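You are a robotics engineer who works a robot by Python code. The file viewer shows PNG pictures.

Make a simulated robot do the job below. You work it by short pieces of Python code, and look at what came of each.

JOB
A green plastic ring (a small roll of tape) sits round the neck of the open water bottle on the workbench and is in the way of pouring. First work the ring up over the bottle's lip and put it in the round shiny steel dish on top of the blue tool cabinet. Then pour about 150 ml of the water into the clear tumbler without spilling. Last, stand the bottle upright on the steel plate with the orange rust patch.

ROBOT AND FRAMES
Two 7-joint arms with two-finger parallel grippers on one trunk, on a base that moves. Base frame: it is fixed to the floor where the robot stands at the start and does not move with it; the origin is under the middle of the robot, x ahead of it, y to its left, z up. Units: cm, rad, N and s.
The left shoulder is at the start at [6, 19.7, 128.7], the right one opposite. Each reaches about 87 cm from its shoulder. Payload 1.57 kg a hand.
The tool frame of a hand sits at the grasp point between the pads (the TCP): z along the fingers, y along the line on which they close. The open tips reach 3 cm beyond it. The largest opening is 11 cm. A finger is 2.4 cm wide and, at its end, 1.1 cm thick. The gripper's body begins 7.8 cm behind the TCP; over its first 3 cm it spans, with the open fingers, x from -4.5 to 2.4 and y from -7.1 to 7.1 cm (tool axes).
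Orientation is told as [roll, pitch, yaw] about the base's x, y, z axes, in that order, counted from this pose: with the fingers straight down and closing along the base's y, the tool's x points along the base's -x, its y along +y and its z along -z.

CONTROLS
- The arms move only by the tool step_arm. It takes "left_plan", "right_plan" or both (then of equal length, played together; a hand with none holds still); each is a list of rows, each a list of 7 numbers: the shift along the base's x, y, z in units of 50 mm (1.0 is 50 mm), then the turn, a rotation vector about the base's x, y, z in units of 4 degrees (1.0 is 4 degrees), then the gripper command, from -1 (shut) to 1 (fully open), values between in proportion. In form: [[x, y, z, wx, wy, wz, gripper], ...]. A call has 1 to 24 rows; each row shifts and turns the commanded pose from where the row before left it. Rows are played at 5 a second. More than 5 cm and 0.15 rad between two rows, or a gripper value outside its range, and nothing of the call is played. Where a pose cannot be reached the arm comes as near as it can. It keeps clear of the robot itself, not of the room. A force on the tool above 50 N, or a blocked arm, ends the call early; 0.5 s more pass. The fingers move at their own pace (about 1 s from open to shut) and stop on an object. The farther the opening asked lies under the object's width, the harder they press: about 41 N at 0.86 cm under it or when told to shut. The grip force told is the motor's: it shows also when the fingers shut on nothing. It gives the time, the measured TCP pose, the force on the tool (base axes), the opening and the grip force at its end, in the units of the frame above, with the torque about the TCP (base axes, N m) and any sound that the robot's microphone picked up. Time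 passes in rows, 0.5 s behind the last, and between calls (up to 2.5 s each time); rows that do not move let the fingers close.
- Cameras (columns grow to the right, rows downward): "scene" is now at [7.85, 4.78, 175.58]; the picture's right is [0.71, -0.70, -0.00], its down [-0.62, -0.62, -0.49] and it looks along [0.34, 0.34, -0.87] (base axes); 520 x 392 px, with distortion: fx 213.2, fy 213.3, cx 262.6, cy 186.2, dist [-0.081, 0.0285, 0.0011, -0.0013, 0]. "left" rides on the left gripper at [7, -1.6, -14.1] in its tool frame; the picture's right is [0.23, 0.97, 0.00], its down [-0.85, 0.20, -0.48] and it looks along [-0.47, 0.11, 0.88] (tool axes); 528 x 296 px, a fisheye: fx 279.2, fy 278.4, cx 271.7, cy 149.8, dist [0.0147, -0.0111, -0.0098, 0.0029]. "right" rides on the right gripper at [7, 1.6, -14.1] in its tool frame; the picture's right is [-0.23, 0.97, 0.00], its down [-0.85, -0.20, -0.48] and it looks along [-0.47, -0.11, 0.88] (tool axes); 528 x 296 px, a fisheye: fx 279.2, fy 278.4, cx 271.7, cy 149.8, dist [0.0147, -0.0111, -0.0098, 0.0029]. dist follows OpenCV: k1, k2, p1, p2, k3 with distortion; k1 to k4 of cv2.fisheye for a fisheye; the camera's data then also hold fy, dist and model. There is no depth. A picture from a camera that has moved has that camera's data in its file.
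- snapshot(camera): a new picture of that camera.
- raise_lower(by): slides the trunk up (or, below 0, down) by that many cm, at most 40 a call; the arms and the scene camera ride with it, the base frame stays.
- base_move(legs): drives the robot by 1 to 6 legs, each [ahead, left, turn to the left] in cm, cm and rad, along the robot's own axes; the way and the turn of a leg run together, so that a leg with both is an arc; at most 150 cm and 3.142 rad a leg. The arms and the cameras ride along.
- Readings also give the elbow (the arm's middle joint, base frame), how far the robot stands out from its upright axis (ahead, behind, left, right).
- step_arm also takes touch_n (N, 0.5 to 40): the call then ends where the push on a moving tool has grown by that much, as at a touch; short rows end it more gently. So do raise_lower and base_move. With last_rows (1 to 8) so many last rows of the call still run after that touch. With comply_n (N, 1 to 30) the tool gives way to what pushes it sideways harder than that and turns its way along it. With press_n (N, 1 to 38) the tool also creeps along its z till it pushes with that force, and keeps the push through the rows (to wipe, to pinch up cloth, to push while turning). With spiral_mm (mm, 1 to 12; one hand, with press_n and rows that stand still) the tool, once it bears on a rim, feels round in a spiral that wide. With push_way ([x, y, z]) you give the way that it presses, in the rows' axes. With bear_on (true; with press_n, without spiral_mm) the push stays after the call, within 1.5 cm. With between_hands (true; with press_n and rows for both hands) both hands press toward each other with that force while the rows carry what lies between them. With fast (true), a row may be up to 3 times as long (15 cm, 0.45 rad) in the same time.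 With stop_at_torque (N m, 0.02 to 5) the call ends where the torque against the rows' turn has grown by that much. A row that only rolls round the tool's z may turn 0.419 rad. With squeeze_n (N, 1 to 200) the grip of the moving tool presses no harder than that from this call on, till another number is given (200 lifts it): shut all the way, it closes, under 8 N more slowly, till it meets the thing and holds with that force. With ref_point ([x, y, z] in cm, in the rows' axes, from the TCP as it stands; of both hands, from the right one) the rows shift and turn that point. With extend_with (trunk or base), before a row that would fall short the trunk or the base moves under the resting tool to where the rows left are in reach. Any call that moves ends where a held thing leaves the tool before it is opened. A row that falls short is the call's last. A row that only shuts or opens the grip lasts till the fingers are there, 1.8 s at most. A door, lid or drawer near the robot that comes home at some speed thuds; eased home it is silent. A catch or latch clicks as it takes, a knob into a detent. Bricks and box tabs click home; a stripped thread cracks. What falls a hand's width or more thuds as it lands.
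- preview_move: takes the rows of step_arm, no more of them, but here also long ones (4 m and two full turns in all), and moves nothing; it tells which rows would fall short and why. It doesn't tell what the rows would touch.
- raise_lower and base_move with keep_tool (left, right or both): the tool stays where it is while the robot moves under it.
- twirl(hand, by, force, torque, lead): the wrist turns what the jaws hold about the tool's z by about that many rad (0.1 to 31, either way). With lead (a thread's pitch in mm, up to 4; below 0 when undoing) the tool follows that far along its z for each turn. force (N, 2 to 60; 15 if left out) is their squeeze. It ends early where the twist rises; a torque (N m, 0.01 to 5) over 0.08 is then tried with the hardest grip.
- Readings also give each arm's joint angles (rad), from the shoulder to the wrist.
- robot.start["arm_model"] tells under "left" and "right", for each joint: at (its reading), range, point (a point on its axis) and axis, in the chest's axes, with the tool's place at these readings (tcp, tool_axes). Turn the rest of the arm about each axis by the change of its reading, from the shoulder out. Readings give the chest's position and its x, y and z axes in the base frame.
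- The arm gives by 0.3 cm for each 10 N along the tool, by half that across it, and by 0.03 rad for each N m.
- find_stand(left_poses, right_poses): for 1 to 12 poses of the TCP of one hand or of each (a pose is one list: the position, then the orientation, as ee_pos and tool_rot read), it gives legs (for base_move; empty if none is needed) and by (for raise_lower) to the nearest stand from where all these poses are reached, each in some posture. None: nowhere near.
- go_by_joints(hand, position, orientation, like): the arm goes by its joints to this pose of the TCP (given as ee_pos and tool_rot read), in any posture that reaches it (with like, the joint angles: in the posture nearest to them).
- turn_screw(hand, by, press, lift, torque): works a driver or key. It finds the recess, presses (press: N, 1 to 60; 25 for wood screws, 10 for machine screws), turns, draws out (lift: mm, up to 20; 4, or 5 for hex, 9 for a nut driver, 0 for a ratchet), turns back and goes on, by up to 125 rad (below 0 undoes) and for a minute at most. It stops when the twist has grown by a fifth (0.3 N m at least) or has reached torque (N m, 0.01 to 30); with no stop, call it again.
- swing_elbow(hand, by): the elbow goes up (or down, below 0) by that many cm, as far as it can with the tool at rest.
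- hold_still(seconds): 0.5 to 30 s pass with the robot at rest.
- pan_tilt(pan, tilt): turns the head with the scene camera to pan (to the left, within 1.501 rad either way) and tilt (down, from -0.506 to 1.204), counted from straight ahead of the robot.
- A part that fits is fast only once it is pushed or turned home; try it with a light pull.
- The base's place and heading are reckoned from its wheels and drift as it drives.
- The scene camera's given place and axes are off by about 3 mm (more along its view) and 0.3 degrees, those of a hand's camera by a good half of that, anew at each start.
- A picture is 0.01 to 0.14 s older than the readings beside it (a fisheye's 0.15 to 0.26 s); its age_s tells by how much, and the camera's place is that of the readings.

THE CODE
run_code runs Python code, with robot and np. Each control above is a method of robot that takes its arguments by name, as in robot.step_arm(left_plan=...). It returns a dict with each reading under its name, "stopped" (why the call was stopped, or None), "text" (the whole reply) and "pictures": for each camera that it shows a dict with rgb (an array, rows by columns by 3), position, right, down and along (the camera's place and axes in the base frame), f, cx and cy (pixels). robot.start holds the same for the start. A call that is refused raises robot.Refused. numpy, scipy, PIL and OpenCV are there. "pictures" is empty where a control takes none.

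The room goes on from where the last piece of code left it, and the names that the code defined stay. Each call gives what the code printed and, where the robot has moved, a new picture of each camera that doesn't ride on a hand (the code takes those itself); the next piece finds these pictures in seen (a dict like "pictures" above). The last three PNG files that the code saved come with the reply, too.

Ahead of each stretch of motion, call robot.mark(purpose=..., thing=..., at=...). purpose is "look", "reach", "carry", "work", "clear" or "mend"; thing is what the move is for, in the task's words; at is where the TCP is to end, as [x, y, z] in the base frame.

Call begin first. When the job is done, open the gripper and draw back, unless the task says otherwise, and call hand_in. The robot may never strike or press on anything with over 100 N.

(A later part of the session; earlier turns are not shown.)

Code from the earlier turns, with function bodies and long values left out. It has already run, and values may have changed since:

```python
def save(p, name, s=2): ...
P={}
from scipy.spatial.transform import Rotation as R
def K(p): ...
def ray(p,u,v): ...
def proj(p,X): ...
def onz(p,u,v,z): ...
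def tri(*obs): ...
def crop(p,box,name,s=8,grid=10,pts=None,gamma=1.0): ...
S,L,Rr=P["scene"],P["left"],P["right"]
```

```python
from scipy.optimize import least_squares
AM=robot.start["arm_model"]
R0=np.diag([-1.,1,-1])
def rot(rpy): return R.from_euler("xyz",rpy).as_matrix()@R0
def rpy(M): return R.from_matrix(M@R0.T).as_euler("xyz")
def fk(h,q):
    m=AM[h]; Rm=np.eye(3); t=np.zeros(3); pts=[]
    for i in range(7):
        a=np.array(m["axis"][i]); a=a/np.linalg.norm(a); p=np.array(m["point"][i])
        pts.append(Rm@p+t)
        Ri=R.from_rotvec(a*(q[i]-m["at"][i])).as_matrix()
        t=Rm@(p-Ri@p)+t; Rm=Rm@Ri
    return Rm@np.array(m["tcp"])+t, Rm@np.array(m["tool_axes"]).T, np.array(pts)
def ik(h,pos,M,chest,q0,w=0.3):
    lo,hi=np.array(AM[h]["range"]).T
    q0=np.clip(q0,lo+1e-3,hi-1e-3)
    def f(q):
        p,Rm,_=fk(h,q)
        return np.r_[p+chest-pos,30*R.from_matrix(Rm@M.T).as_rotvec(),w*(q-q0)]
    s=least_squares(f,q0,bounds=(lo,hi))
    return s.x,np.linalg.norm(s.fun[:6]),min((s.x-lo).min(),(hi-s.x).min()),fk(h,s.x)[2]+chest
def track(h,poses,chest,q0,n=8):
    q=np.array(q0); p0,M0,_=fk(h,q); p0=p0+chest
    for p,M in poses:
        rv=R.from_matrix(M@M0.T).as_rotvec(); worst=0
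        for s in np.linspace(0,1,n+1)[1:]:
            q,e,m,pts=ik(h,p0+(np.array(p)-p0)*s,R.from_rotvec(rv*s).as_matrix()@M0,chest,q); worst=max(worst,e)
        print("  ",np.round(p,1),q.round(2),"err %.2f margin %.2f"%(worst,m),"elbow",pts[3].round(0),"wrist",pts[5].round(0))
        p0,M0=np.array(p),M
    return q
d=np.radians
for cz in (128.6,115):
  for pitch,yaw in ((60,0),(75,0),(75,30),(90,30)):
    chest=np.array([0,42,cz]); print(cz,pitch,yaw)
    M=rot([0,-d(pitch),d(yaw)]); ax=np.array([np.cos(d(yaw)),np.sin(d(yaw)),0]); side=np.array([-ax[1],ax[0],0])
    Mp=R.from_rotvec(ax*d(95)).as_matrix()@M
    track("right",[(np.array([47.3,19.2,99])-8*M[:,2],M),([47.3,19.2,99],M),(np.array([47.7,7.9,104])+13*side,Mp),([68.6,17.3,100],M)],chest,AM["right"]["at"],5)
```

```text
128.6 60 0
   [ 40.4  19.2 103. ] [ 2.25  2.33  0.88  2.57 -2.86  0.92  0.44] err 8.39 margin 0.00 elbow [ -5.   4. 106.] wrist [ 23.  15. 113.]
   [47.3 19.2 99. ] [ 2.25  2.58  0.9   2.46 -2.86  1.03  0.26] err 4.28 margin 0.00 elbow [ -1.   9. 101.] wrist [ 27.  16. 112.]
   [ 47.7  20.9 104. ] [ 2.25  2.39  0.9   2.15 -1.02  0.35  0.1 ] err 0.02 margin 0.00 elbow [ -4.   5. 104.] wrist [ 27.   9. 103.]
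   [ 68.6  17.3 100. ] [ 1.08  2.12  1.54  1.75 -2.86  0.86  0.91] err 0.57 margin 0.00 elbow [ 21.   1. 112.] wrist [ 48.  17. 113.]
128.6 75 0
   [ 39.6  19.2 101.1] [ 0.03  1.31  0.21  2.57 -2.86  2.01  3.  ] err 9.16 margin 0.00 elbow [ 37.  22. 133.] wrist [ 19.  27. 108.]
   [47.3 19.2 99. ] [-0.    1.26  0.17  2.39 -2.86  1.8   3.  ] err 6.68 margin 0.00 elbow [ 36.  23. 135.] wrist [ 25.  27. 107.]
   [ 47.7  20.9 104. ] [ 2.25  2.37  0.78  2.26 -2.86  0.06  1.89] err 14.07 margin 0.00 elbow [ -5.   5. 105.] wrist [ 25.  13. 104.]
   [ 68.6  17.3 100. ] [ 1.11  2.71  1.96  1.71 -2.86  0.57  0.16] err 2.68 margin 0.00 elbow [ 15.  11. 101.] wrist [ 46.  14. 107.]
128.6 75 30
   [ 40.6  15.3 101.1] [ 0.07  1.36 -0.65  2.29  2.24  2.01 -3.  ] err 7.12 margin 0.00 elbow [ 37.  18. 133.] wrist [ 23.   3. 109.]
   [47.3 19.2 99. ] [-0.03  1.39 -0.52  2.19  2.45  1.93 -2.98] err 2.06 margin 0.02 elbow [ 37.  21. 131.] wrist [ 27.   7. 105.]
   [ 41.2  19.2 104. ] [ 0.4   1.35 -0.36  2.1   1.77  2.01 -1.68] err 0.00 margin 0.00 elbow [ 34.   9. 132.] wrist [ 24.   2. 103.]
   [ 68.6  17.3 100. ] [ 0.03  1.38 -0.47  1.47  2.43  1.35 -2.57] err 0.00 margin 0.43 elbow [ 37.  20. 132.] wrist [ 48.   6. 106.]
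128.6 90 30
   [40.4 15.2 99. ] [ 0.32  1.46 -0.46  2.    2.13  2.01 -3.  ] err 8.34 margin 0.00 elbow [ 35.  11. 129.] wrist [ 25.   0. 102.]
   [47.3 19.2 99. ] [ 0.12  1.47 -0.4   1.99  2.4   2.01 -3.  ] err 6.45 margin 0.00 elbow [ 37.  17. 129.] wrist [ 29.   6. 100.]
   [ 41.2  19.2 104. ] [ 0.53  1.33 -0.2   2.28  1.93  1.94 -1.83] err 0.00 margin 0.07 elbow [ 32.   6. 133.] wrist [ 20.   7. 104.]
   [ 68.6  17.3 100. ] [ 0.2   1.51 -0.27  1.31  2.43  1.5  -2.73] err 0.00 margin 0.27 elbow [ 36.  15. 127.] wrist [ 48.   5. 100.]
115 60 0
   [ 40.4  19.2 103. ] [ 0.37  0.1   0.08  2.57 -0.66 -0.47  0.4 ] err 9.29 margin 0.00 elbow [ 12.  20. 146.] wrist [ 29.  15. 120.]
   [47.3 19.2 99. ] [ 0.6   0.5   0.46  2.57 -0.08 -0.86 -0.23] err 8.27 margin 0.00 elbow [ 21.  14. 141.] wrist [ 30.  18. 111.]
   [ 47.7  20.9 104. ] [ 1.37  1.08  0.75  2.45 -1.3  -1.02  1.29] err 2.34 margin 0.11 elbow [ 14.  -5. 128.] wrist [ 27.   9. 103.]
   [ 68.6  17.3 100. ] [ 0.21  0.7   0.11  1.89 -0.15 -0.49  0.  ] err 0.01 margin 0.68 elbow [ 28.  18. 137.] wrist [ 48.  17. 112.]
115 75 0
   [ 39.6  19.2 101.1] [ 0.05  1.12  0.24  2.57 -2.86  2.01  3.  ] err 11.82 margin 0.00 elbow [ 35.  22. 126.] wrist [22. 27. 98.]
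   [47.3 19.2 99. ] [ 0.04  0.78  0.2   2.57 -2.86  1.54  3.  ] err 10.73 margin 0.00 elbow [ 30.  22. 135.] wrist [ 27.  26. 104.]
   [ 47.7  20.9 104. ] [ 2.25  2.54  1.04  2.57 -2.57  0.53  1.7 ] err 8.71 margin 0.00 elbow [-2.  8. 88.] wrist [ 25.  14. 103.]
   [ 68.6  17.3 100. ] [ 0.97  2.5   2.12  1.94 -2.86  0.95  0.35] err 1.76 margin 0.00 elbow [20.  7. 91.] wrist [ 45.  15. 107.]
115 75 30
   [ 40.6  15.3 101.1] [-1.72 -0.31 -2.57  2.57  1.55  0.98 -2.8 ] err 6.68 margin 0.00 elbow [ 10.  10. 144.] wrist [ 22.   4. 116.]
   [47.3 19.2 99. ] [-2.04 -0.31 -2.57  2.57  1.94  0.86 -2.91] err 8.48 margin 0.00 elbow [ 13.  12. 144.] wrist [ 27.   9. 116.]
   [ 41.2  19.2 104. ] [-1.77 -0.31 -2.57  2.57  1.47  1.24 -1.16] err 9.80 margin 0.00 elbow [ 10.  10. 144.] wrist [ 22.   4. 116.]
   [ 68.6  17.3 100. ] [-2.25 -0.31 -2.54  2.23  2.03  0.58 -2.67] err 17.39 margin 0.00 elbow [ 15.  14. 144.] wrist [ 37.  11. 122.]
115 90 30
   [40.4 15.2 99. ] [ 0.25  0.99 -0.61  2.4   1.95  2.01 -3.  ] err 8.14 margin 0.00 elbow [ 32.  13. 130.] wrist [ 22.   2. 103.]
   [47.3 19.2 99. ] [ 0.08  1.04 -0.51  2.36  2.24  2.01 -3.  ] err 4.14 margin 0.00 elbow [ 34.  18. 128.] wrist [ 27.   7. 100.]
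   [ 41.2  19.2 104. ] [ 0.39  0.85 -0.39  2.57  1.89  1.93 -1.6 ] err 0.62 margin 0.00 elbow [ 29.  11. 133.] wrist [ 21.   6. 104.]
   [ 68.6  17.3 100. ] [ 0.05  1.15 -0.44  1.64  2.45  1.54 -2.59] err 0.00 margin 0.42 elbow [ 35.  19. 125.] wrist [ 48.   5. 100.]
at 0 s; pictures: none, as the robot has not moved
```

```python
def Rz(a): return R.from_rotvec([0,0,a]).as_matrix()
def ikw(h,pos,M,st,q0,w=0.3):
    c=np.array([st[0],st[1],st[3]]); Q=Rz(st[2])
    q,e,m,pts=ik(h,Q.T@(np.array(pos)-c),Q.T@M,np.zeros(3),np.array(q0,float),w)
    return q,e,m,pts@Q.T+c
def trackw(h,poses,st,q0,n=6):
    q=np.array(q0,float); p0,M0=np.array(poses[0][0]),poses[0][1]
    for k,(p,M) in enumerate(poses):
        rv=R.from_matrix(M@M0.T).as_rotvec(); worst=0
        for s in (np.linspace(0,1,n+1)[1:] if k else [1,1]):
            q,e,m,pts=ikw(h,p0+(np.array(p)-p0)*s,R.from_rotvec(rv*s).as_matrix()@M0,st,q); worst=max(worst,e) if k else e
        print("  ",h[0],np.round(p,0),q.round(2),"err %.2f mar %.2f"%(worst,m),"el",pts[3].round(0),"wr",pts[5].round(0))
        p0,M0=np.array(p),M
    return q
print("cables",[onz(S,u,v,0).round(0) for u,v in [(136,317),(147,295),(120,375),(108,372)]])
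for st in ([-6,42,-0.15,128.6],[-6,42,-0.3,128.6],[-6,42,-0.3,138]):
  print(st)
  for pitch,yaw in ((80,0),(80,15)):
    print(pitch,yaw)
    M=rot([0,-d(pitch),d(yaw)]); ax=np.array([np.cos(d(yaw)),np.sin(d(yaw)),0]); side=np.array([-ax[1],ax[0],0])
    Mp=R.from_rotvec(ax*d(95)).as_matrix()@M
    trackw("right",[(np.array([47.3,19.2,99])-8*M[:,2],M),([47.3,19.2,99],M),(np.array([47.7,7.9,104])+13*side,Mp),([68.6,17.3,100],Rz(-d(yaw+10))@M)],st,[0.6,1.0,0.6,2.2,0,-1.1,-0.3],4)
  trackw("left",[([47.3,19.2,110],rot([0,-d(35),d(-42)])),([50,60,125],rot([0,-d(35),0])),([60,103,104],rot([0,-d(35),d(38)]))],st,AM["left"]["at"],4)
```

```text
cables [array([-65.,  62.,   0.]), array([-52.,  69.,   0.]), array([-89.,  39.,   0.]), array([-94.,  46.,   0.])]
[-6, 42, -0.15, 128.6]
80 0
   r [ 39.  19. 100.] [ 0.46  1.39  0.31  2.35 -0.46 -1.76 -0.54] err 0.00 mar 0.22 el [ 23.   5. 131.] wr [ 15.  19. 105.]
   r [47. 19. 99.] [ 0.41  1.38  0.39  2.11 -0.37 -1.53 -0.48] err 0.00 mar 0.46 el [ 24.   6. 131.] wr [ 23.  19. 103.]
   r [ 48.  21. 104.] [ 0.86  1.58  0.68  2.1  -0.87 -1.26  0.87] err 0.00 mar 0.47 el [ 15.  -4. 126.] wr [ 24.  17. 104.]
   r [ 69.  17. 100.] [ 0.12  1.46  0.41  1.27  0.03 -0.97 -0.43] err 0.00 mar 1.03 el [ 27.  15. 129.] wr [ 45.  21. 104.]
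80 15
   r [ 40.  17. 100.] [ 0.64  1.3   0.22  2.26 -0.88 -1.47 -0.46] err 0.00 mar 0.31 el [ 19.   0. 134.] wr [ 17.  11. 105.]
   r [47. 19. 99.] [ 0.54  1.34  0.33  2.05 -0.74 -1.32 -0.4 ] err 0.00 mar 0.52 el [ 22.   3. 133.] wr [ 24.  13. 103.]
   r [ 44.  20. 104.] [ 0.89  1.44  0.53  2.08 -1.21 -1.17  1.18] err 0.00 mar 0.49 el [ 14.  -5. 130.] wr [ 22.  10. 104.]
   r [ 69.  17. 100.] [ 0.05  1.44  0.29  1.27  0.08 -0.97 -0.33] err 0.00 mar 1.04 el [ 28.  16. 130.] wr [ 45.  21. 104.]
   l [ 47.  19. 110.] [-0.63  0.71 -0.03  1.67  0.05  0.15 -0.03] err 0.00 mar 0.90 el [ 19.  44. 150.] wr [ 37.  29. 130.]
   l [ 50  60 125] [-0.26  0.08 -0.41  2.1   0.08  0.36 -0.05] err 0.00 mar 0.40 el [  9.  60. 159.] wr [ 36.  60. 145.]
   l [ 60 103 104] [ 0.65  1.16 -0.27  1.02  0.46  0.39 -0.24] err 0.01 mar 0.99 el [ 28.  76. 138.] wr [ 49.  94. 124.]
[-6, 42, -0.3, 128.6]
80 0
   r [ 39.  19. 100.] [ 0.34  1.38  0.39  2.27 -0.43 -1.65 -0.56] err 0.00 mar 0.29 el [ 20.   4. 131.] wr [ 15.  19. 105.]
   r [47. 19. 99.] [ 0.28  1.39  0.45  2.01 -0.36 -1.43 -0.51] err 0.00 mar 0.55 el [ 21.   6. 131.] wr [ 23.  19. 103.]
   r [ 48.  21. 104.] [ 0.73  1.65  0.78  2.   -0.87 -1.14  0.84] err 0.00 mar 0.56 el [ 12.  -4. 124.] wr [ 24.  17. 104.]
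   r [ 69.  17. 100.] [-0.04  1.54  0.46  1.08  0.03 -0.86 -0.49] err 0.00 mar 1.04 el [ 24.  15. 127.] wr [ 45.  21. 104.]
80 15
   r [ 40.  17. 100.] [ 0.51  1.3   0.31  2.19 -0.85 -1.36 -0.45] err 0.00 mar 0.38 el [ 16.  -0. 134.] wr [ 17.  11. 105.]
   r [47. 19. 99.] [ 0.4   1.36  0.4   1.95 -0.73 -1.22 -0.4 ] err 0.00 mar 0.61 el [ 18.   3. 132.] wr [ 24.  13. 103.]
   r [ 44.  20. 104.] [ 0.76  1.49  0.63  1.99 -1.21 -1.05  1.19] err 0.00 mar 0.57 el [ 11.  -5. 128.] wr [ 22.  10. 104.]
   r [ 69.  17. 100.] [-0.12  1.51  0.32  1.08  0.1  -0.85 -0.37] err 0.01 mar 1.04 el [ 25.  17. 127.] wr [ 45.  21. 104.]
   l [ 47.  19. 110.] [-0.51  0.64 -0.06  1.81  0.11  0.08 -0.06] err 0.00 mar 0.76 el [ 20.  44. 151.] wr [ 37.  29. 130.]
   l [ 50  60 125] [-0.17 -0.01 -0.5   2.19  0.05  0.35 -0.07] err 0.00 mar 0.31 el [  9.  59. 160.] wr [ 36.  60. 145.]
   l [ 60 103 104] [ 0.83  1.12 -0.29  1.11  0.62  0.36 -0.44] err 0.02 mar 1.08 el [ 30.  75. 139.] wr [ 49.  94. 124.]
[-6, 42, -0.3, 138]
80 0
   r [ 39.  19. 100.] [ 0.28  1.65  0.31  1.98 -0.5  -1.66 -0.51] err 0.00 mar 0.35 el [ 20.   6. 132.] wr [ 15.  19. 105.]
   r [47. 19. 99.] [ 0.22  1.67  0.38  1.72 -0.44 -1.44 -0.45] err 0.00 mar 0.57 el [ 21.   7. 132.] wr [ 23.  19. 103.]
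   r [ 48.  21. 104.] [ 0.58  1.81  0.62  1.71 -0.98 -1.23  1.01] err 0.00 mar 0.77 el [ 14.  -0. 128.] wr [ 24.  17. 104.]
   r [ 69.  17. 100.] [-0.14  1.91  0.49  0.57 -0.09 -0.73 -0.41] err 0.01 mar 0.54 el [ 22.  19. 125.] wr [ 45.  21. 104.]
80 15
   r [ 40.  17. 100.] [ 0.41  1.58  0.2   1.9  -0.87 -1.44 -0.4 ] err 0.00 mar 0.57 el [ 18.   2. 134.] wr [ 17.  11. 105.]
   r [47. 19. 99.] [ 0.3   1.63  0.3   1.66 -0.78 -1.27 -0.32] err 0.00 mar 0.74 el [ 20.   5. 133.] wr [ 24.  13. 103.]
   r [ 44.  20. 104.] [ 0.59  1.69  0.45  1.71 -1.25 -1.21  1.29] err 0.00 mar 0.79 el [ 14.  -1. 131.] wr [ 22.  10. 104.]
   r [ 69.  17. 100.] [-0.18  1.89  0.38  0.57 -0.01 -0.73 -0.36] err 0.02 mar 0.54 el [ 22.  19. 125.] wr [ 45.  21. 104.]
   l [ 47.  19. 110.] [-0.46  0.87  0.01  1.77  0.19 -0.12 -0.17] err 0.00 mar 0.79 el [ 24.  41. 155.] wr [ 37.  29. 130.]
   l [ 50  60 125] [ 0.41  0.2   0.09  2.31  0.09  0.02 -0.13] err 0.01 mar 0.25 el [ 15.  60. 168.] wr [ 36.  60. 145.]
   l [ 60 103 104] [ 0.99  1.33  0.01  0.99  0.02  0.22 -0.04] err 0.01 mar 0.95 el [ 29.  79. 142.] wr [ 49.  94. 124.]
at 0 s; pictures: none, as the robot has not moved
```

```python
robot.mark(purpose="reach",thing="water bottle and green ring (stand that also reaches the steel dish)",at=[24.7,32.7,125.8])
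r=robot.base_move(legs=[[-8.1,41.5,-0.15]])
print(r["text"])
P1={}
for c in ["scene","left","right"]:
    P1[c]=robot.snapshot(camera=c)["pictures"][c]; save(P1[c],c+"1.png",3 if c=="scene" else 2)
```

```text
t: 3.2
left_ee_pos: [40.75, 65.17, 131.16]
left_tool_rot: [0.0, 0.002, -0.146]
left_contact_force: [-0.1, 0.5, -0.2]
left_moment: [-0.02, 0.02, 0.01]
left_gripper_width: 11.0
left_finger_force: 0.1
left_joint angles: [0.236, 0.08, -0.035, 1.726, 0.003, 1.337, -0.271]
left_elbow: [9.75, 61.0, 159.2]
right_ee_pos: [25.03, 32.87, 125.89]
right_tool_rot: [-0.002, 0.003, -0.146]
right_contact_force: [0.2, -0.1, 0.4]
right_moment: [-0.02, -0.01, -0.02]
right_gripper_width: 11.01
right_finger_force: 0.1
right_joint angles: [-0.251, -0.143, 0.269, 2.135, 0.04, 1.145, 0.499]
right_elbow: [-2.89, 22.37, 159.7]
trunk travel left (down, up): [-78.2, 20.8]
robot x, y, heading: [-4.85, 42.29, -0.149]
stands out: [46.3, 31.3, 36.8, 28.6]
chest position: [-4.68, 42.02, 128.54]
chest axes: [[0.9895, -0.1448, -0.0014], [0.1448, 0.9895, -0.0015], [0.0016, 0.0012, 1.0]]
head pan, tilt: [0.789, 1.063]
at 3 s; pictures: scene, scene1.png, left1.png, right1.png
```

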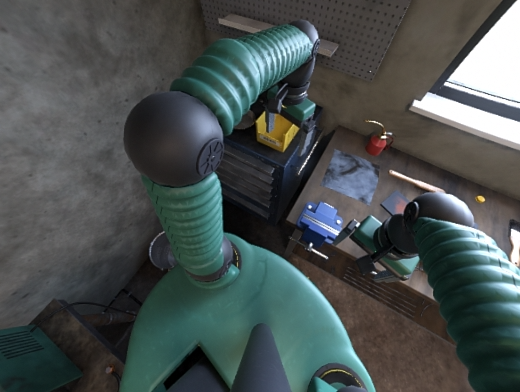

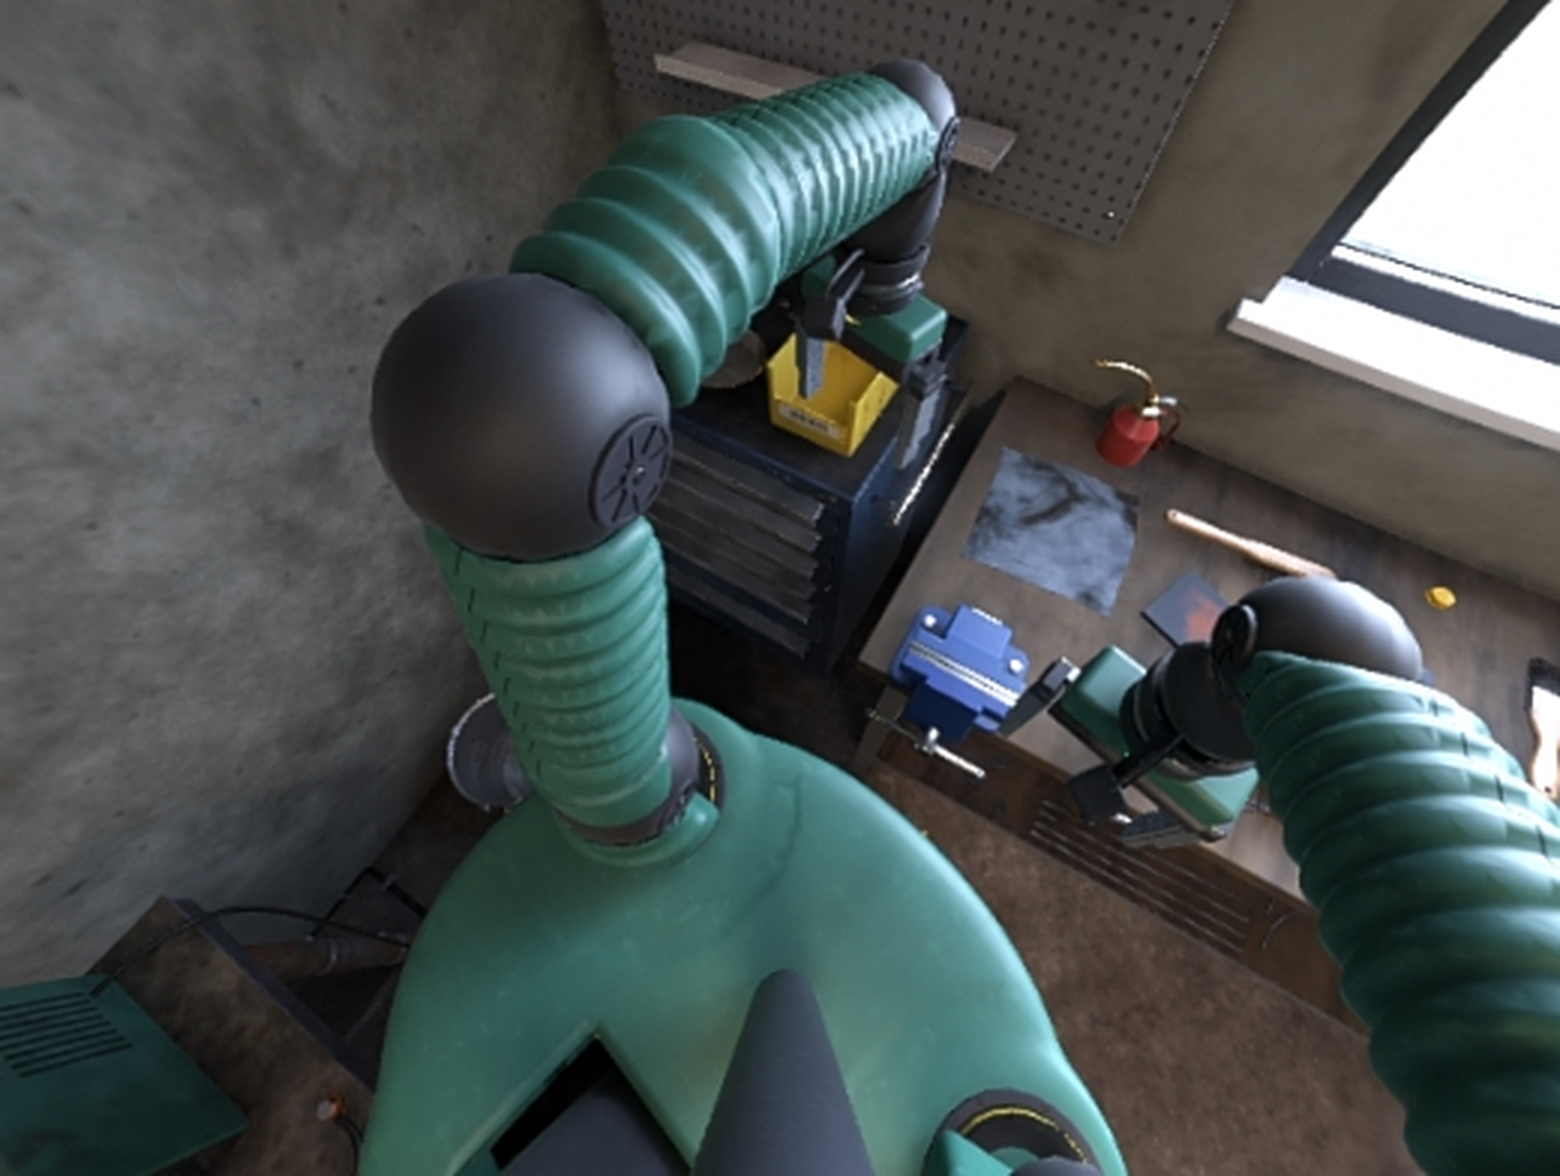

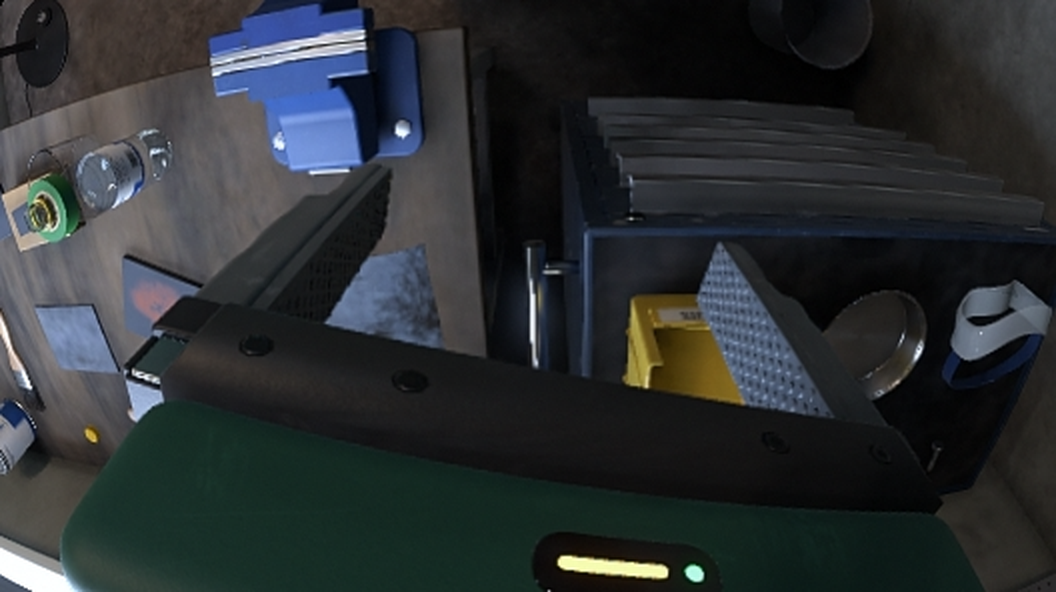

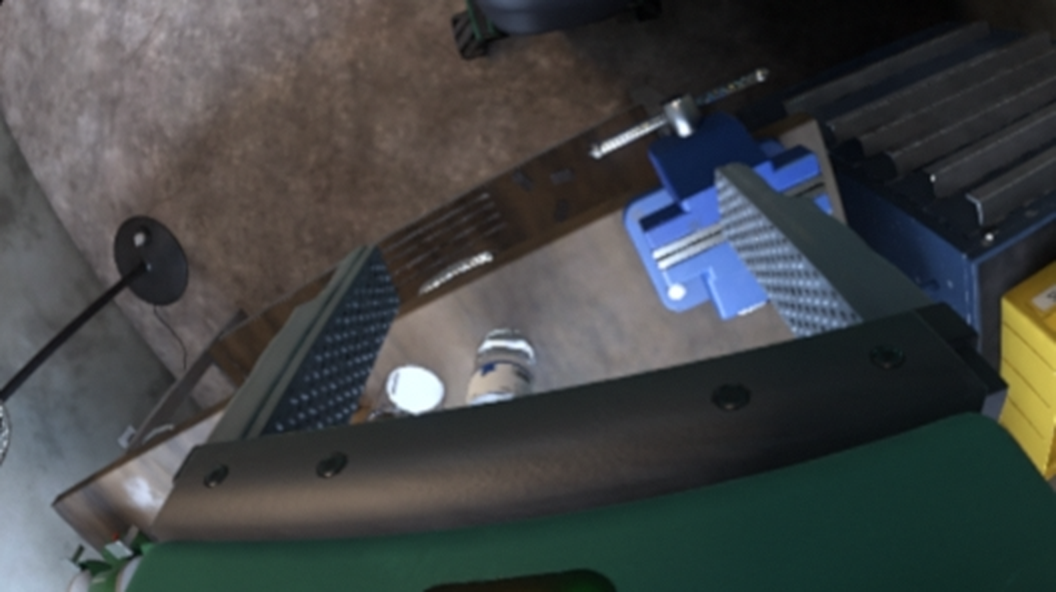

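```python
S1,L1,R1=P1["scene"],P1["left"],P1["right"]
def circ(c,r,n=40,M=np.eye(3)):
    a=np.linspace(0,2*np.pi,n,endpoint=False); return np.array(c)+ (np.stack([np.cos(a),np.sin(a),0*a],1)*r)@M.T
mod=np.vstack([circ([47.3,19.2,109.3],3.1),circ([47.3,19.2,90.5],3.1),circ([47.7,7.9,98.8],4.0),circ([47.7,7.9,90.7],3.0)])
crop(L1,(0,50,110,150),"a.png",10,pts=proj(L1,mod))
crop(R1,(170,150,290,220),"b.png",9,pts=proj(R1,mod))
crop(L1,(290,90,528,250),"c.png",5,gamma=0.6)
print("bolt",tri((S1,338.3,222),(L1,139,71),(R1,338.3,145.7)))
print("cab corner",tri((S1,284,167),(L1,292,113),(R1,487,130)))
print("plate corner",tri((S1,380.3,203),(L1,61.5,128)))
```

```text
bolt (array([45.97, 38.35, 92.4 ]), [0.29, 0.07, 0.23])
cab corner (array([51.08, 69.67, 98.25]), [0.09, 0.05, 0.04])
plate corner (array([ 50.98,  31.22, 110.94]), [0.1, 0.1])
at 3 s; pictures: a.png, b.png, c.png
```

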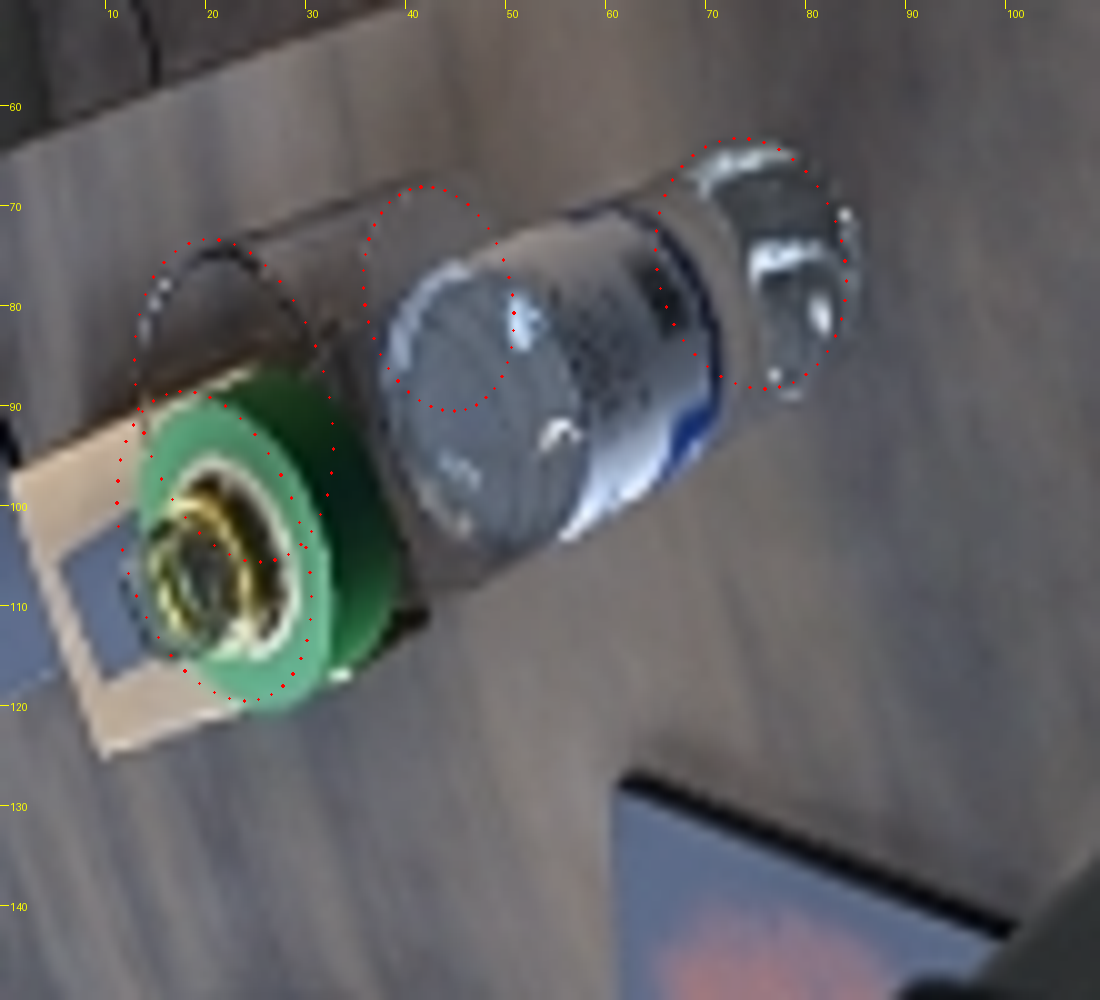

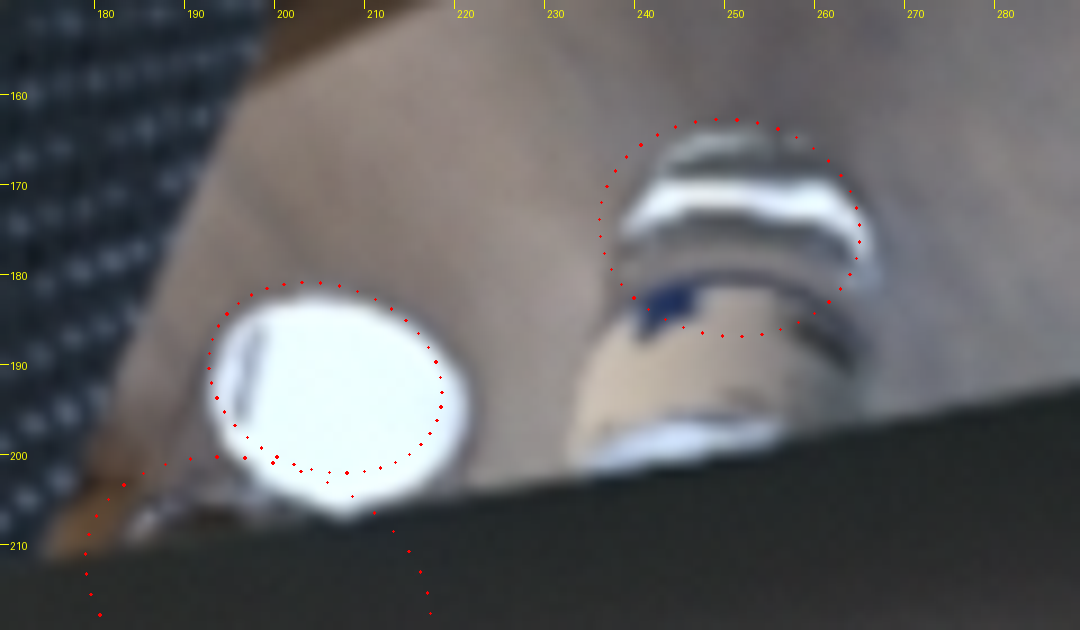

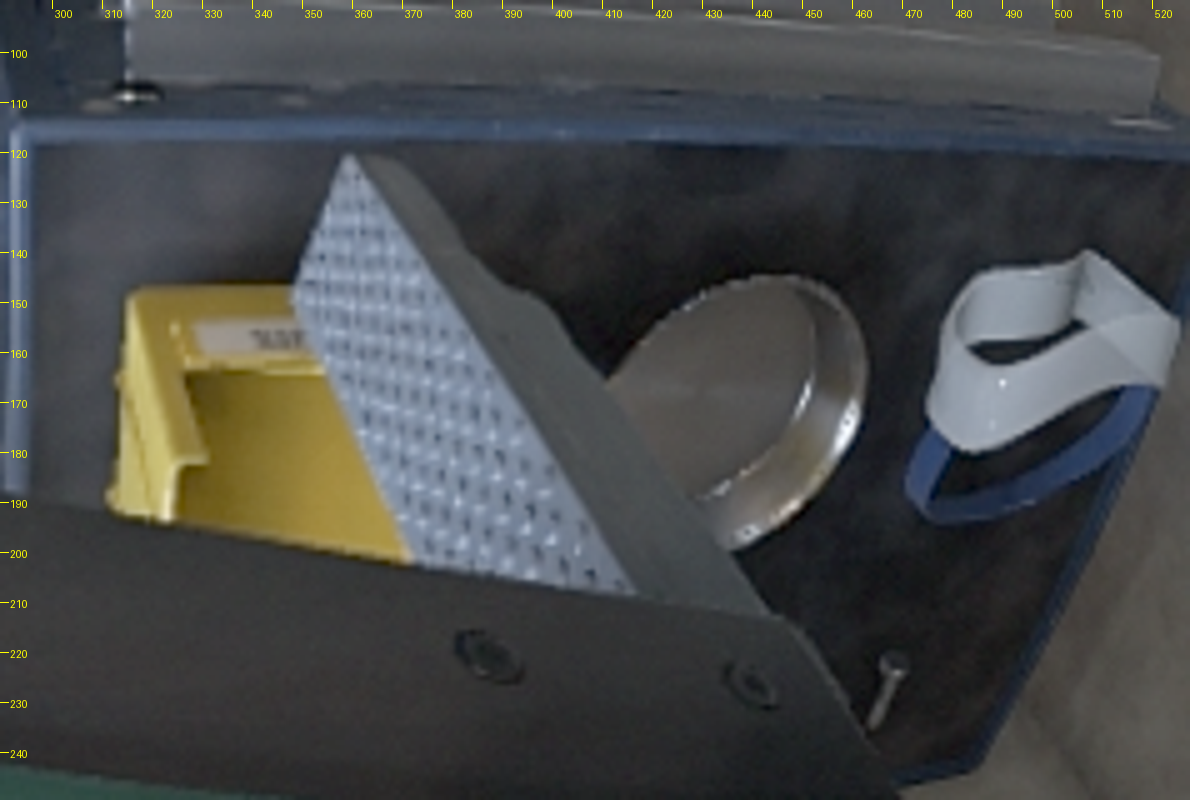

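```python
def shifted(p,dv):
    q=dict(p); q["position"]=p["position"]+np.array(dv); return q
print("drift",onz(L1,61.5,128.3,91.4)-onz(S,336.5,195.7,91.4), onz(S1,380.3,203,91.4)-onz(S,316,169.6,91.4), onz(L1,10,125,94)-onz(L,136.5,99,94),onz(R1,207.3,194.3,90.9)-onz(Rr,354.5,123.5,90.9))
dv=[0.35,0.3,0]
Ss,Ls,Rs=[shifted(p,dv) for p in (S,L,Rr)]
def fitc(obs,x0,fix={}):
    rs=[ray(p,u,v) for p,pts in obs for u,v in pts]
    O=np.array([o for o,_ in rs]);D=np.array([x for _,x in rs])
    def f(x):
        X=O+D*((x[2]-O[:,2])/D[:,2])[:,None]
        return np.r_[np.hypot(X[:,0]-x[0],X[:,1]-x[1])-x[3],[100*(x[k]-v) for k,v in fix.items()]]
    s=least_squares(f,x0); return s.x.round(2),round(float(np.sqrt(np.mean(s.fun**2))),3)
def px(box,s,pts): return [(box[0]+x/s-.5,box[1]+y/s-.5) for x,y in pts]
ringL1=px((0,50),10,[(195,393),(150,430),(139,490),(260,425),(310,510),(331,610),(318,685),(270,716),(215,697)])
ringL=px((110,20),7,[(410,475),(440,385),(540,338),(650,378),(707,490),(680,595),(600,646)])
ringS=px((280,145),10,[(243,385),(265,330),(330,306),(395,335),(418,395),(395,448),(340,466),(275,442)])
print("ring",fitc([(L1,ringL1),(Ls,ringL),(Ss,ringS)],[47,19,109,3]))
print("ring in",fitc([(L1,px((0,50),10,[(210,472),(250,505),(278,570),(280,620),(260,645),(187,492)]))],[47,19,109,1.5],{2:109.1}))
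print("water",fitc([(L1,px((0,50),10,[(455,262),(400,310),(385,390),(420,500),(500,555),(565,520),(585,440),(545,320)])),(Ls,px((110,20),7,[(570,288),(640,266),(715,290),(770,350),(787,420),(770,470)]))],[47,19,101,3]))
print("tumb",fitc([(L1,px((0,50),10,[(145,325),(165,285),(215,252),(265,275),(315,350)])),(Ls,px((110,20),7,[(113,310),(150,208),(240,170),(335,208),(388,320),(350,425),(260,466),(160,420)])),(Ss,px((280,145),10,[(402,690),(430,620),(500,598),(575,630),(603,700),(570,770),(500,790),(430,750)])),(Rs,px((320,60),6,[(155,510),(185,425),(260,380),(185,585),(270,620),(360,590)]))],[47,8,99,4]))
dishL1=px((290,90),5,[(612,372),(680,305),(770,275),(840,297),(868,370),(850,450),(800,512),(737,550)])
dishL=px((400,110),7,[(672,605),(730,548),(810,517),(858,570),(835,660),(770,740),(680,800)])
print("dish",fitc([(L1,dishL1),(Ls,dishL)],[60,103,100,7]))
crop(S1,(215,90,315,180),"a.png",10,gamma=0.6)
```

```text
drift [0.17727732 0.85181322 0.        ] [ 3.49690984e-01  3.17575780e-01 -1.42108547e-14] [  3.00147539 -12.50103274   0.        ] [0.73269627 0.17860275 0.        ]
ring (array([ 47.74,  19.48, 109.14,   3.2 ]), 0.141)
ring in (array([ 47.7 ,  19.35, 109.1 ,   1.73]), 0.059)
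water (array([ 47.57,  19.52, 101.02,   3.16]), 0.102)
tumb (array([47.99,  8.3 , 99.12,  3.96]), 0.096)
dish (array([ 61.13, 102.9 , 100.27,   7.64]), 0.134)
at 3 s; pictures: a.png
```

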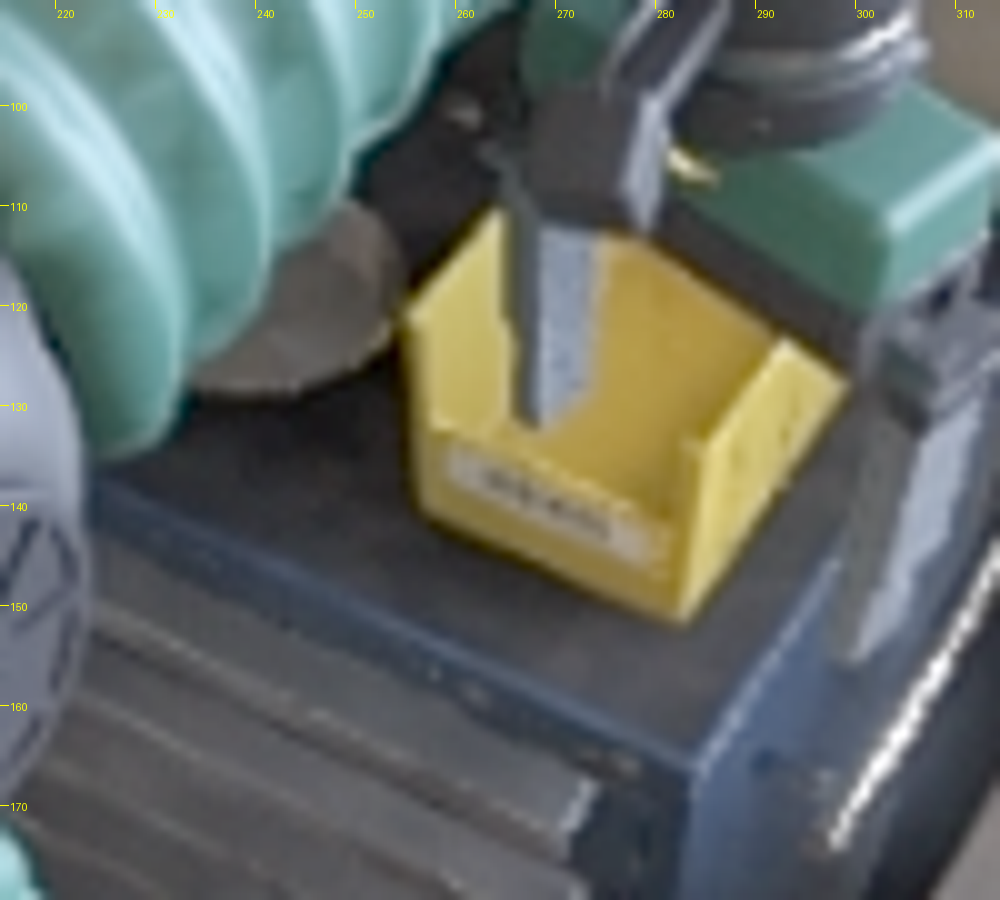

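```python
last=r
def pose(h,rr=None):
    rr=rr or last
    return np.array(rr[h+"_ee_pos"],float),rot(rr[h+"_tool_rot"])
def stand(rr=None):
    rr=rr or last; c=rr["chest position"]; a=rr["chest axes"][0]
    return [c[0],c[1],np.arctan2(a[1],a[0]),c[2]]
def fkw(h,q,st):
    c=np.array([st[0],st[1],st[3]]); Q=Rz(st[2]); p,M,pts=fk(h,q); return Q@p+c,Q@M,pts@Q.T+c
from scipy.interpolate import CubicSpline, PchipInterpolator
def path(start,wps,n,ts=None,ease=True):
    ps=np.array([start[0]]+[w[0] for w in wps],float); Ms=[start[1]]+[w[1] for w in wps]
    rv=np.array([R.from_matrix(M@Ms[0].T).as_rotvec() for M in Ms])
    if ts is None:
        ts=np.r_[0,np.cumsum(np.hypot(np.linalg.norm(np.diff(ps,axis=0),axis=1),30*np.linalg.norm(np.diff(rv,axis=0),axis=1))+1e-6)]
    ts=np.array(ts,float)/ts[-1]
    fp=PchipInterpolator(ts,ps);fr=PchipInterpolator(ts,rv)
    if ease:
        k=(np.arange(n)+.5); v=np.minimum(1,np.minimum(k,n-k)/max(1,n*0.25)); s=np.cumsum(v)/v.sum()
    else: s=np.arange(1,n+1)/n
    return [(fp(x),R.from_rotvec(fr(x)).as_matrix()@Ms[0]) for x in s]
def rows(start,seq,g):
    out=[];p0,M0=start
    gs=np.broadcast_to(g,(len(seq),))
    for (p,M),gg in zip(seq,gs):
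        out.append([float(x) for x in np.r_[(p-p0)/5,R.from_matrix(M@M0.T).as_rotvec()/d(4),gg]]);p0,M0=p,M
    return out
def G(w): return w/5.5-1
B=np.array([47.65,19.45,0])
MR=rot([0,-d(80),d(8)]); gR=B+[0,0,98.8]; preR=gR-9*MR[:,2]
st=stand(); q0=np.array(last["right_joint angles"])
q1,e,m,pts=ikw("right",preR,MR,st,[0.7,1.45,0.4,2.3,-0.8,-1.6,-0.5]); print(q1.round(2),e,m,pts[3])
for s in np.linspace(0,1,11):
    p,M,pts=fkw("right",q0+(q1-q0)*s,st); print(round(s,1),p.round(1),(p+3*M[:,2]).round(1),pts[5].round(0))
seqR=path(pose("right"),[([33,14,107],rot([0,-d(35),d(12)])),(preR,MR)],18)
q=q0
for p,M in seqR:
    q,e,m,pts=ikw("right",p,M,st,q); print(p.round(0),q.round(2),round(e,2),pts[3].round(0))
pv=robot.preview_move(right_plan=rows(pose("right"),seqR,G(9))); print(pv)
```

```text
[ 0.69  1.39  0.29  2.36 -0.78 -1.58 -0.63] 0.0006460839166067963 0.2055313755716055 [ 19.91402142  -0.81592409 131.0411598 ]
0.0 [ 24.8  32.8 126. ] [ 24.9  32.8 123. ] [ 25.  33. 150.]
0.1 [ 31.   30.3 121.1] [ 31.4  30.3 118.1] [ 28.  30. 145.]
0.2 [ 35.9  27.6 116.2] [ 36.6  27.6 113.2] [ 31.  27. 140.]
0.3 [ 39.5  25.1 111.3] [ 40.4  25.2 108.5] [ 32.  24. 134.]
0.4 [ 41.8  23.  106.9] [ 43.1  23.3 104.1] [ 32.  21. 129.]
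0.5 [ 43.1  21.7 103. ] [ 44.6  22.2 100.5] [ 31.  18. 124.]
0.6 [ 43.4  21.1 100.1] [45.2 21.7 97.8] [ 29.  16. 119.]
0.7 [43.  20.8 98.4] [45.1 21.6 96.4] [ 26.  14. 114.]
0.8 [42.1 20.5 97.9] [44.6 21.4 96.4] [ 22.  14. 110.]
0.9 [40.8 19.8 98.7] [43.5 20.5 97.7] [ 19.  14. 107.]
1.0 [ 38.9  18.2 100.4] [41.8 18.6 99.8] [ 15.  15. 105.]
[ 25.  32. 126.] [-0.25 -0.13  0.26  2.14  0.04  1.13  0.48] 0.0 [ -3.  22. 160.]
[ 25.  31. 125.] [-0.23 -0.14  0.23  2.18  0.03  1.08  0.41] 0.0 [ -3.  22. 160.]
[ 26.  29. 123.] [-0.2  -0.14  0.19  2.25  0.02  0.99  0.3 ] 0.0 [ -3.  22. 160.]
[ 27.  26. 121.] [-0.17 -0.13  0.12  2.33  0.02  0.85  0.14] 0.0 [ -2.  22. 160.]
[ 28.  23. 118.] [-0.12 -0.1   0.03  2.41  0.05  0.67 -0.07] 0.0 [ -1.  22. 160.]
[ 29.  20. 115.] [-0.08 -0.04 -0.05  2.47  0.15  0.49 -0.34] 0.0 [  0.  21. 160.]
[ 30.  17. 113.] [ 0.02  0.03 -0.07  2.52  0.44  0.32 -0.78] 0.01 [  3.  21. 160.]
[ 31.  16. 111.] [ 0.26  0.13  0.08  2.55  1.08  0.22 -1.55] 0.04 [  5.  19. 159.]
[ 32.  14. 109.] [ 0.19  0.24 -0.07  2.57  1.83  0.31 -2.39] 0.19 [  8.  18. 158.]
[ 33.  14. 107.] [ 0.16  0.36 -0.16  2.57  2.13  0.49 -2.74] 0.62 [ 12.  17. 156.]
[ 34.  14. 106.] [ 0.17  0.5  -0.18  2.57  2.3   0.71 -2.94] 0.92 [ 15.  15. 154.]
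[ 35.  14. 104.] [ 0.03  0.68 -0.35  2.57  2.39  1.03 -3.  ] 0.86 [ 20.  17. 151.]
[ 36.  15. 103.] [-0.11  0.9  -0.45  2.57  2.52  1.39 -3.  ] 0.22 [ 24.  19. 145.]
[ 37.  16. 102.] [-0.15  1.1  -0.42  2.52  2.66  1.66 -3.  ] 0.0 [ 27.  20. 140.]
[ 38.  16. 101.] [-0.17  1.23 -0.36  2.46  2.78  1.84 -3.  ] 0.0 [ 29.  21. 136.]
[ 38.  17. 101.] [-0.17  1.31 -0.31  2.41  2.86  1.94 -3.  ] 0.0 [ 29.  21. 133.]
[ 39.  18. 100.] [-0.16  1.35 -0.29  2.37  2.86  1.99 -3.  ] 0.67 [ 29.  21. 132.]
[ 39.  18. 100.] [-0.15  1.36 -0.28  2.36  2.86  2.   -3.  ] 0.92 [ 29.  21. 132.]
{'stopped': None, 'text': 'right hand would fall short: row 9, 10, 11, 12, 13, 14, 15, 16, 17 (row 9: joint 4 at its end (1 is at the shoulder); short by 1.2 cm and 0.052 rad; another posture of the arm reaches the last pose; with extend_with the robot looks for a place from which the rows are in reach)', 'right hand would fall short': 'row 9, 10, 11, 12, 13, 14, 15, 16, 17 (row 9: joint 4 at its end (1 is at the shoulder); short by 1.2 cm and 0.052 rad; another posture of the arm reaches the last pose; with extend_with the robot looks for a place from which the rows are in reach)', 'pictures': {}}
at 3 s; pictures: scene
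```

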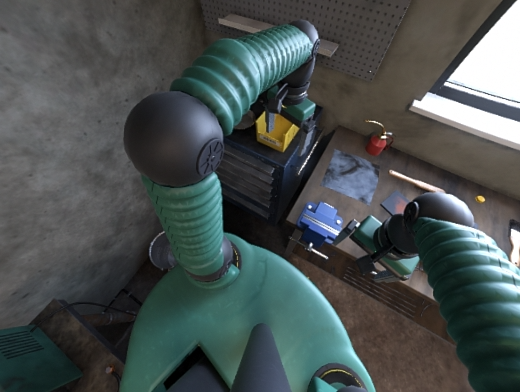

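```python
T=np.array([48.0,8.25,0])
def handpts(w=11):
    a=[]
    for z in np.linspace(-7.8,3,6):
        for x in (-1.2,1.2):
            for y in (w/2,w/2+1.1+(3-z)*0.1): a+=[[x,y,z],[x,-y,z]]
    for z in (-7.8,-11,-15):
        for x in (-4.5,2.4):
            for y in (-7.5,-3.5,0,3.5,7.5): a.append([x,y,z])
    for x in (6,9.5):
        for y in (-4,4):
            for z in (-12,-17): a.append([x,y,z])
    return np.array(a)
def dcyl(X,c,r,z1): return np.hypot(np.maximum(np.hypot(X[:,0]-c[0],X[:,1]-c[1])-r,0),np.maximum(X[:,2]-z1,0)).min()
def dbox(X,lo,hi): return np.linalg.norm(np.maximum(np.maximum(np.array(lo)-X,X-np.array(hi)),0),axis=1).min()
def clear(p,M,w=11):
    X=p+handpts(w)@M.T
    return np.array([dcyl(X,B,3.3,111.6),dcyl(X,T,4.1,99.2),dbox(X,[27,35,88],[50,54,104]),dbox(X,[37,-90,80],[100,57,90.6])])
for back,dz,pitch,yaw in ((12,0,80,8),(14,0,80,8),(14,3,80,8),(16,0,80,12),(14,0,70,12),(12,0,65,12)):
  for seed in ([0.4,1.45,0.0,2.3,-0.8,-1.6,-0.5],[0.9,1.45,0.5,2.3,-0.8,-1.6,-0.5],[1.3,1.7,0.9,2.3,-0.8,-1.6,-0.9]):
    M=rot([0,-d(pitch),d(yaw)]); p=gR-back*M[:,2]+[0,0,dz]
    q1,e,m,pts=ikw("right",p,M,st,seed)
    c=np.min([clear(*fkw("right",q0+(q1-q0)*s,st)[:2]) for s in np.linspace(0,1,30)],0)
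    print(back,dz,pitch,yaw,p.round(0),q1.round(2),round(e,2),"clear",c.round(1),"el",pts[3].round(0))
```

```text
12 0 80 8 [ 36.  18. 101.] [ 0.5   1.35  0.11  2.43 -0.75 -1.8  -0.51] 0.0 clear [0.  2.4 4.8 5.4] el [ 23.   3. 132.]
12 0 80 8 [ 36.  18. 101.] [ 0.82  1.42  0.29  2.43 -0.89 -1.57 -0.73] 0.0 clear [1.7 2.1 6.3 3.4] el [ 17.  -4. 130.]
12 0 80 8 [ 36.  18. 101.] [ 1.17  1.55  0.46  2.43 -0.99 -1.26 -0.95] 0.0 clear [4.5 4.5 7.5 0. ] el [  8.  -8. 126.]
14 0 80 8 [ 34.  18. 101.] [ 0.52  1.37  0.06  2.47 -0.8  -1.85 -0.54] 0.0 clear [0.  2.2 5.4 5. ] el [ 23.   3. 131.]
14 0 80 8 [ 34.  18. 101.] [ 0.84  1.42  0.24  2.47 -0.94 -1.6  -0.74] 0.0 clear [3.3 1.8 6.9 3. ] el [ 16.  -4. 130.]
14 0 80 8 [ 34.  18. 101.] [ 1.2   1.54  0.4   2.47 -1.05 -1.29 -0.95] 0.0 clear [6.2 4.9 8.2 0. ] el [  7.  -8. 126.]
14 3 80 8 [ 34.  18. 104.] [ 0.52  1.26  0.07  2.56 -0.79 -1.84 -0.52] 0.0 clear [0.5 2.8 5.6 7. ] el [ 22.   3. 135.]
14 3 80 8 [ 34.  18. 104.] [ 0.87  1.32  0.27  2.56 -0.92 -1.58 -0.74] 0.0 clear [3.6 2.7 7.1 4.9] el [ 15.  -4. 133.]
14 3 80 8 [ 34.  18. 104.] [ 1.23  1.46  0.46  2.56 -1.   -1.26 -0.97] 0.0 clear [6.5 6.2 7.9 1.3] el [  6.  -9. 129.]
16 0 80 12 [ 32.  16. 102.] [ 0.54  1.34 -0.05  2.47 -0.95 -1.84 -0.5 ] 0.0 clear [1.9 0.  7.4 4.7] el [ 22.   2. 132.]
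16 0 80 12 [ 32.  16. 102.] [ 0.89  1.36  0.15  2.47 -1.09 -1.55 -0.68] 0.0 clear [4.2 0.4 8.8 3.2] el [ 15.  -5. 132.]
16 0 80 12 [ 32.  16. 102.] [ 1.24  1.44  0.34  2.47 -1.19 -1.22 -0.83] 0.0 clear [7.  5.1 9.7 0.8] el [  5.  -9. 129.]
14 0 70 12 [ 35.  17. 104.] [ 0.48  1.07  0.02  2.57 -0.76 -1.56 -0.36] 0.39 clear [2.7 1.7 7.2 7.9] el [ 22.   5. 140.]
14 0 70 12 [ 35.  17. 104.] [ 0.87  1.12  0.3   2.57 -0.83 -1.31 -0.61] 0.38 clear [5.6 2.5 7.9 6.1] el [ 15.  -3. 139.]
14 0 70 12 [ 35.  17. 104.] [ 1.26  1.3   0.57  2.57 -0.83 -1.01 -0.91] 0.38 clear [7.  5.5 8.  2.8] el [  5.  -8. 134.]
12 0 65 12 [ 37.  17. 104.] [ 0.43  0.94  0.07  2.57 -0.64 -1.38 -0.29] 0.16 clear [2.3 2.3 6.9 9.3] el [ 21.   7. 144.]
12 0 65 12 [ 37.  17. 104.] [ 0.83  1.02  0.4   2.57 -0.65 -1.17 -0.57] 0.15 clear [4.3 3.  6.9 7.6] el [ 15.  -1. 142.]
12 0 65 12 [ 37.  17. 104.] [ 1.21  1.23  0.69  2.57 -0.58 -0.93 -0.95] 0.15 clear [4.9 4.4 6.1 4.2] el [  7.  -7. 136.]
at 3 s; pictures: none, as the robot has not moved
```

```python
res=[]
for back in (11,12.5,14):
 for dz in (1,2.5,4):
  for pitch in (72,80):
   for yaw in (8,15):
    for a in (1.0,1.2):
     M=rot([0,-d(pitch),d(yaw)]); p=gR-back*M[:,2]+[0,0,dz]
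     q1,e,m,pts=ikw("right",p,M,st,[a,1.5,a-0.4,2.3,-0.8,-1.6,-0.7])
     if e>0.02 or m<0.05: continue
     F=[fkw("right",q0+(q1-q0)*s,st)[:2] for s in np.linspace(0,1,20)]
     c=np.min([clear(*f) for f in F],0); sink=p[2]-min(f[0][2] for f in F)
     res.append((c.min(),back,dz,pitch,yaw,p,q1,c,sink,pts[3]))
res.sort(key=lambda x:-x[0])
for x in res[:10]: print(x[1:5],x[5].round(1),x[6].round(2),x[7].round(1),round(x[8],1),x[9].round(0))
```

```text
(12.5, 1, 72, 15) [ 36.2  16.4 103.7] [ 1.11  1.21  0.48  2.51 -0.92 -1.08 -0.72] [5.8 3.7 8.6 4.5] 5.2 [  9.  -7. 137.]
(11, 2.5, 72, 15) [ 37.5  16.7 104.7] [ 1.11  1.18  0.54  2.51 -0.86 -1.05 -0.72] [4.5 3.4 8.  5.4] 5.3 [  9.  -6. 138.]
(14, 4, 80, 15) [ 34.3  15.9 105.2] [ 1.15  1.25  0.39  2.51 -1.13 -1.21 -0.69] [6.8 3.3 9.8 4.4] 7.1 [  8.  -7. 135.]
(12.5, 2.5, 80, 8) [ 35.5  17.7 103.5] [ 0.96  1.38  0.37  2.51 -0.91 -1.47 -0.81] [3.3 3.2 6.9 3.8] 6.0 [ 13.  -6. 131.]
(11, 1, 72, 15) [ 37.5  16.7 103.2] [ 1.09  1.23  0.51  2.48 -0.88 -1.07 -0.73] [4.5 3.  8.  4.4] 4.8 [ 10.  -6. 136.]
(14, 2.5, 80, 15) [ 34.3  15.9 103.7] [ 1.13  1.3   0.36  2.47 -1.15 -1.23 -0.7 ] [6.3 2.7 9.7 3.4] 6.6 [  8.  -8. 134.]
(11, 2.5, 80, 8) [ 36.9  17.9 103.2] [ 1.05  1.43  0.46  2.48 -0.9  -1.35 -0.87] [2.7 4.1 6.6 2.8] 6.5 [ 11.  -7. 130.]
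(12.5, 1, 80, 8) [ 35.5  17.7 102. ] [ 0.95  1.42  0.35  2.47 -0.93 -1.48 -0.8 ] [3.1 2.7 6.9 2.9] 5.5 [ 14.  -6. 130.]
(14, 1, 80, 8) [ 34.   17.5 102.2] [ 0.97  1.42  0.31  2.5  -0.97 -1.5  -0.81] [4.5 2.7 7.4 2.7] 5.9 [ 13.  -6. 130.]
(12.5, 4, 80, 15) [ 35.8  16.3 105. ] [ 1.13  1.27  0.42  2.48 -1.08 -1.2  -0.7 ] [5.5 2.6 9.1 4.4] 6.8 [  9.  -7. 135.]
at 3 s; pictures: none, as the robot has not moved
```

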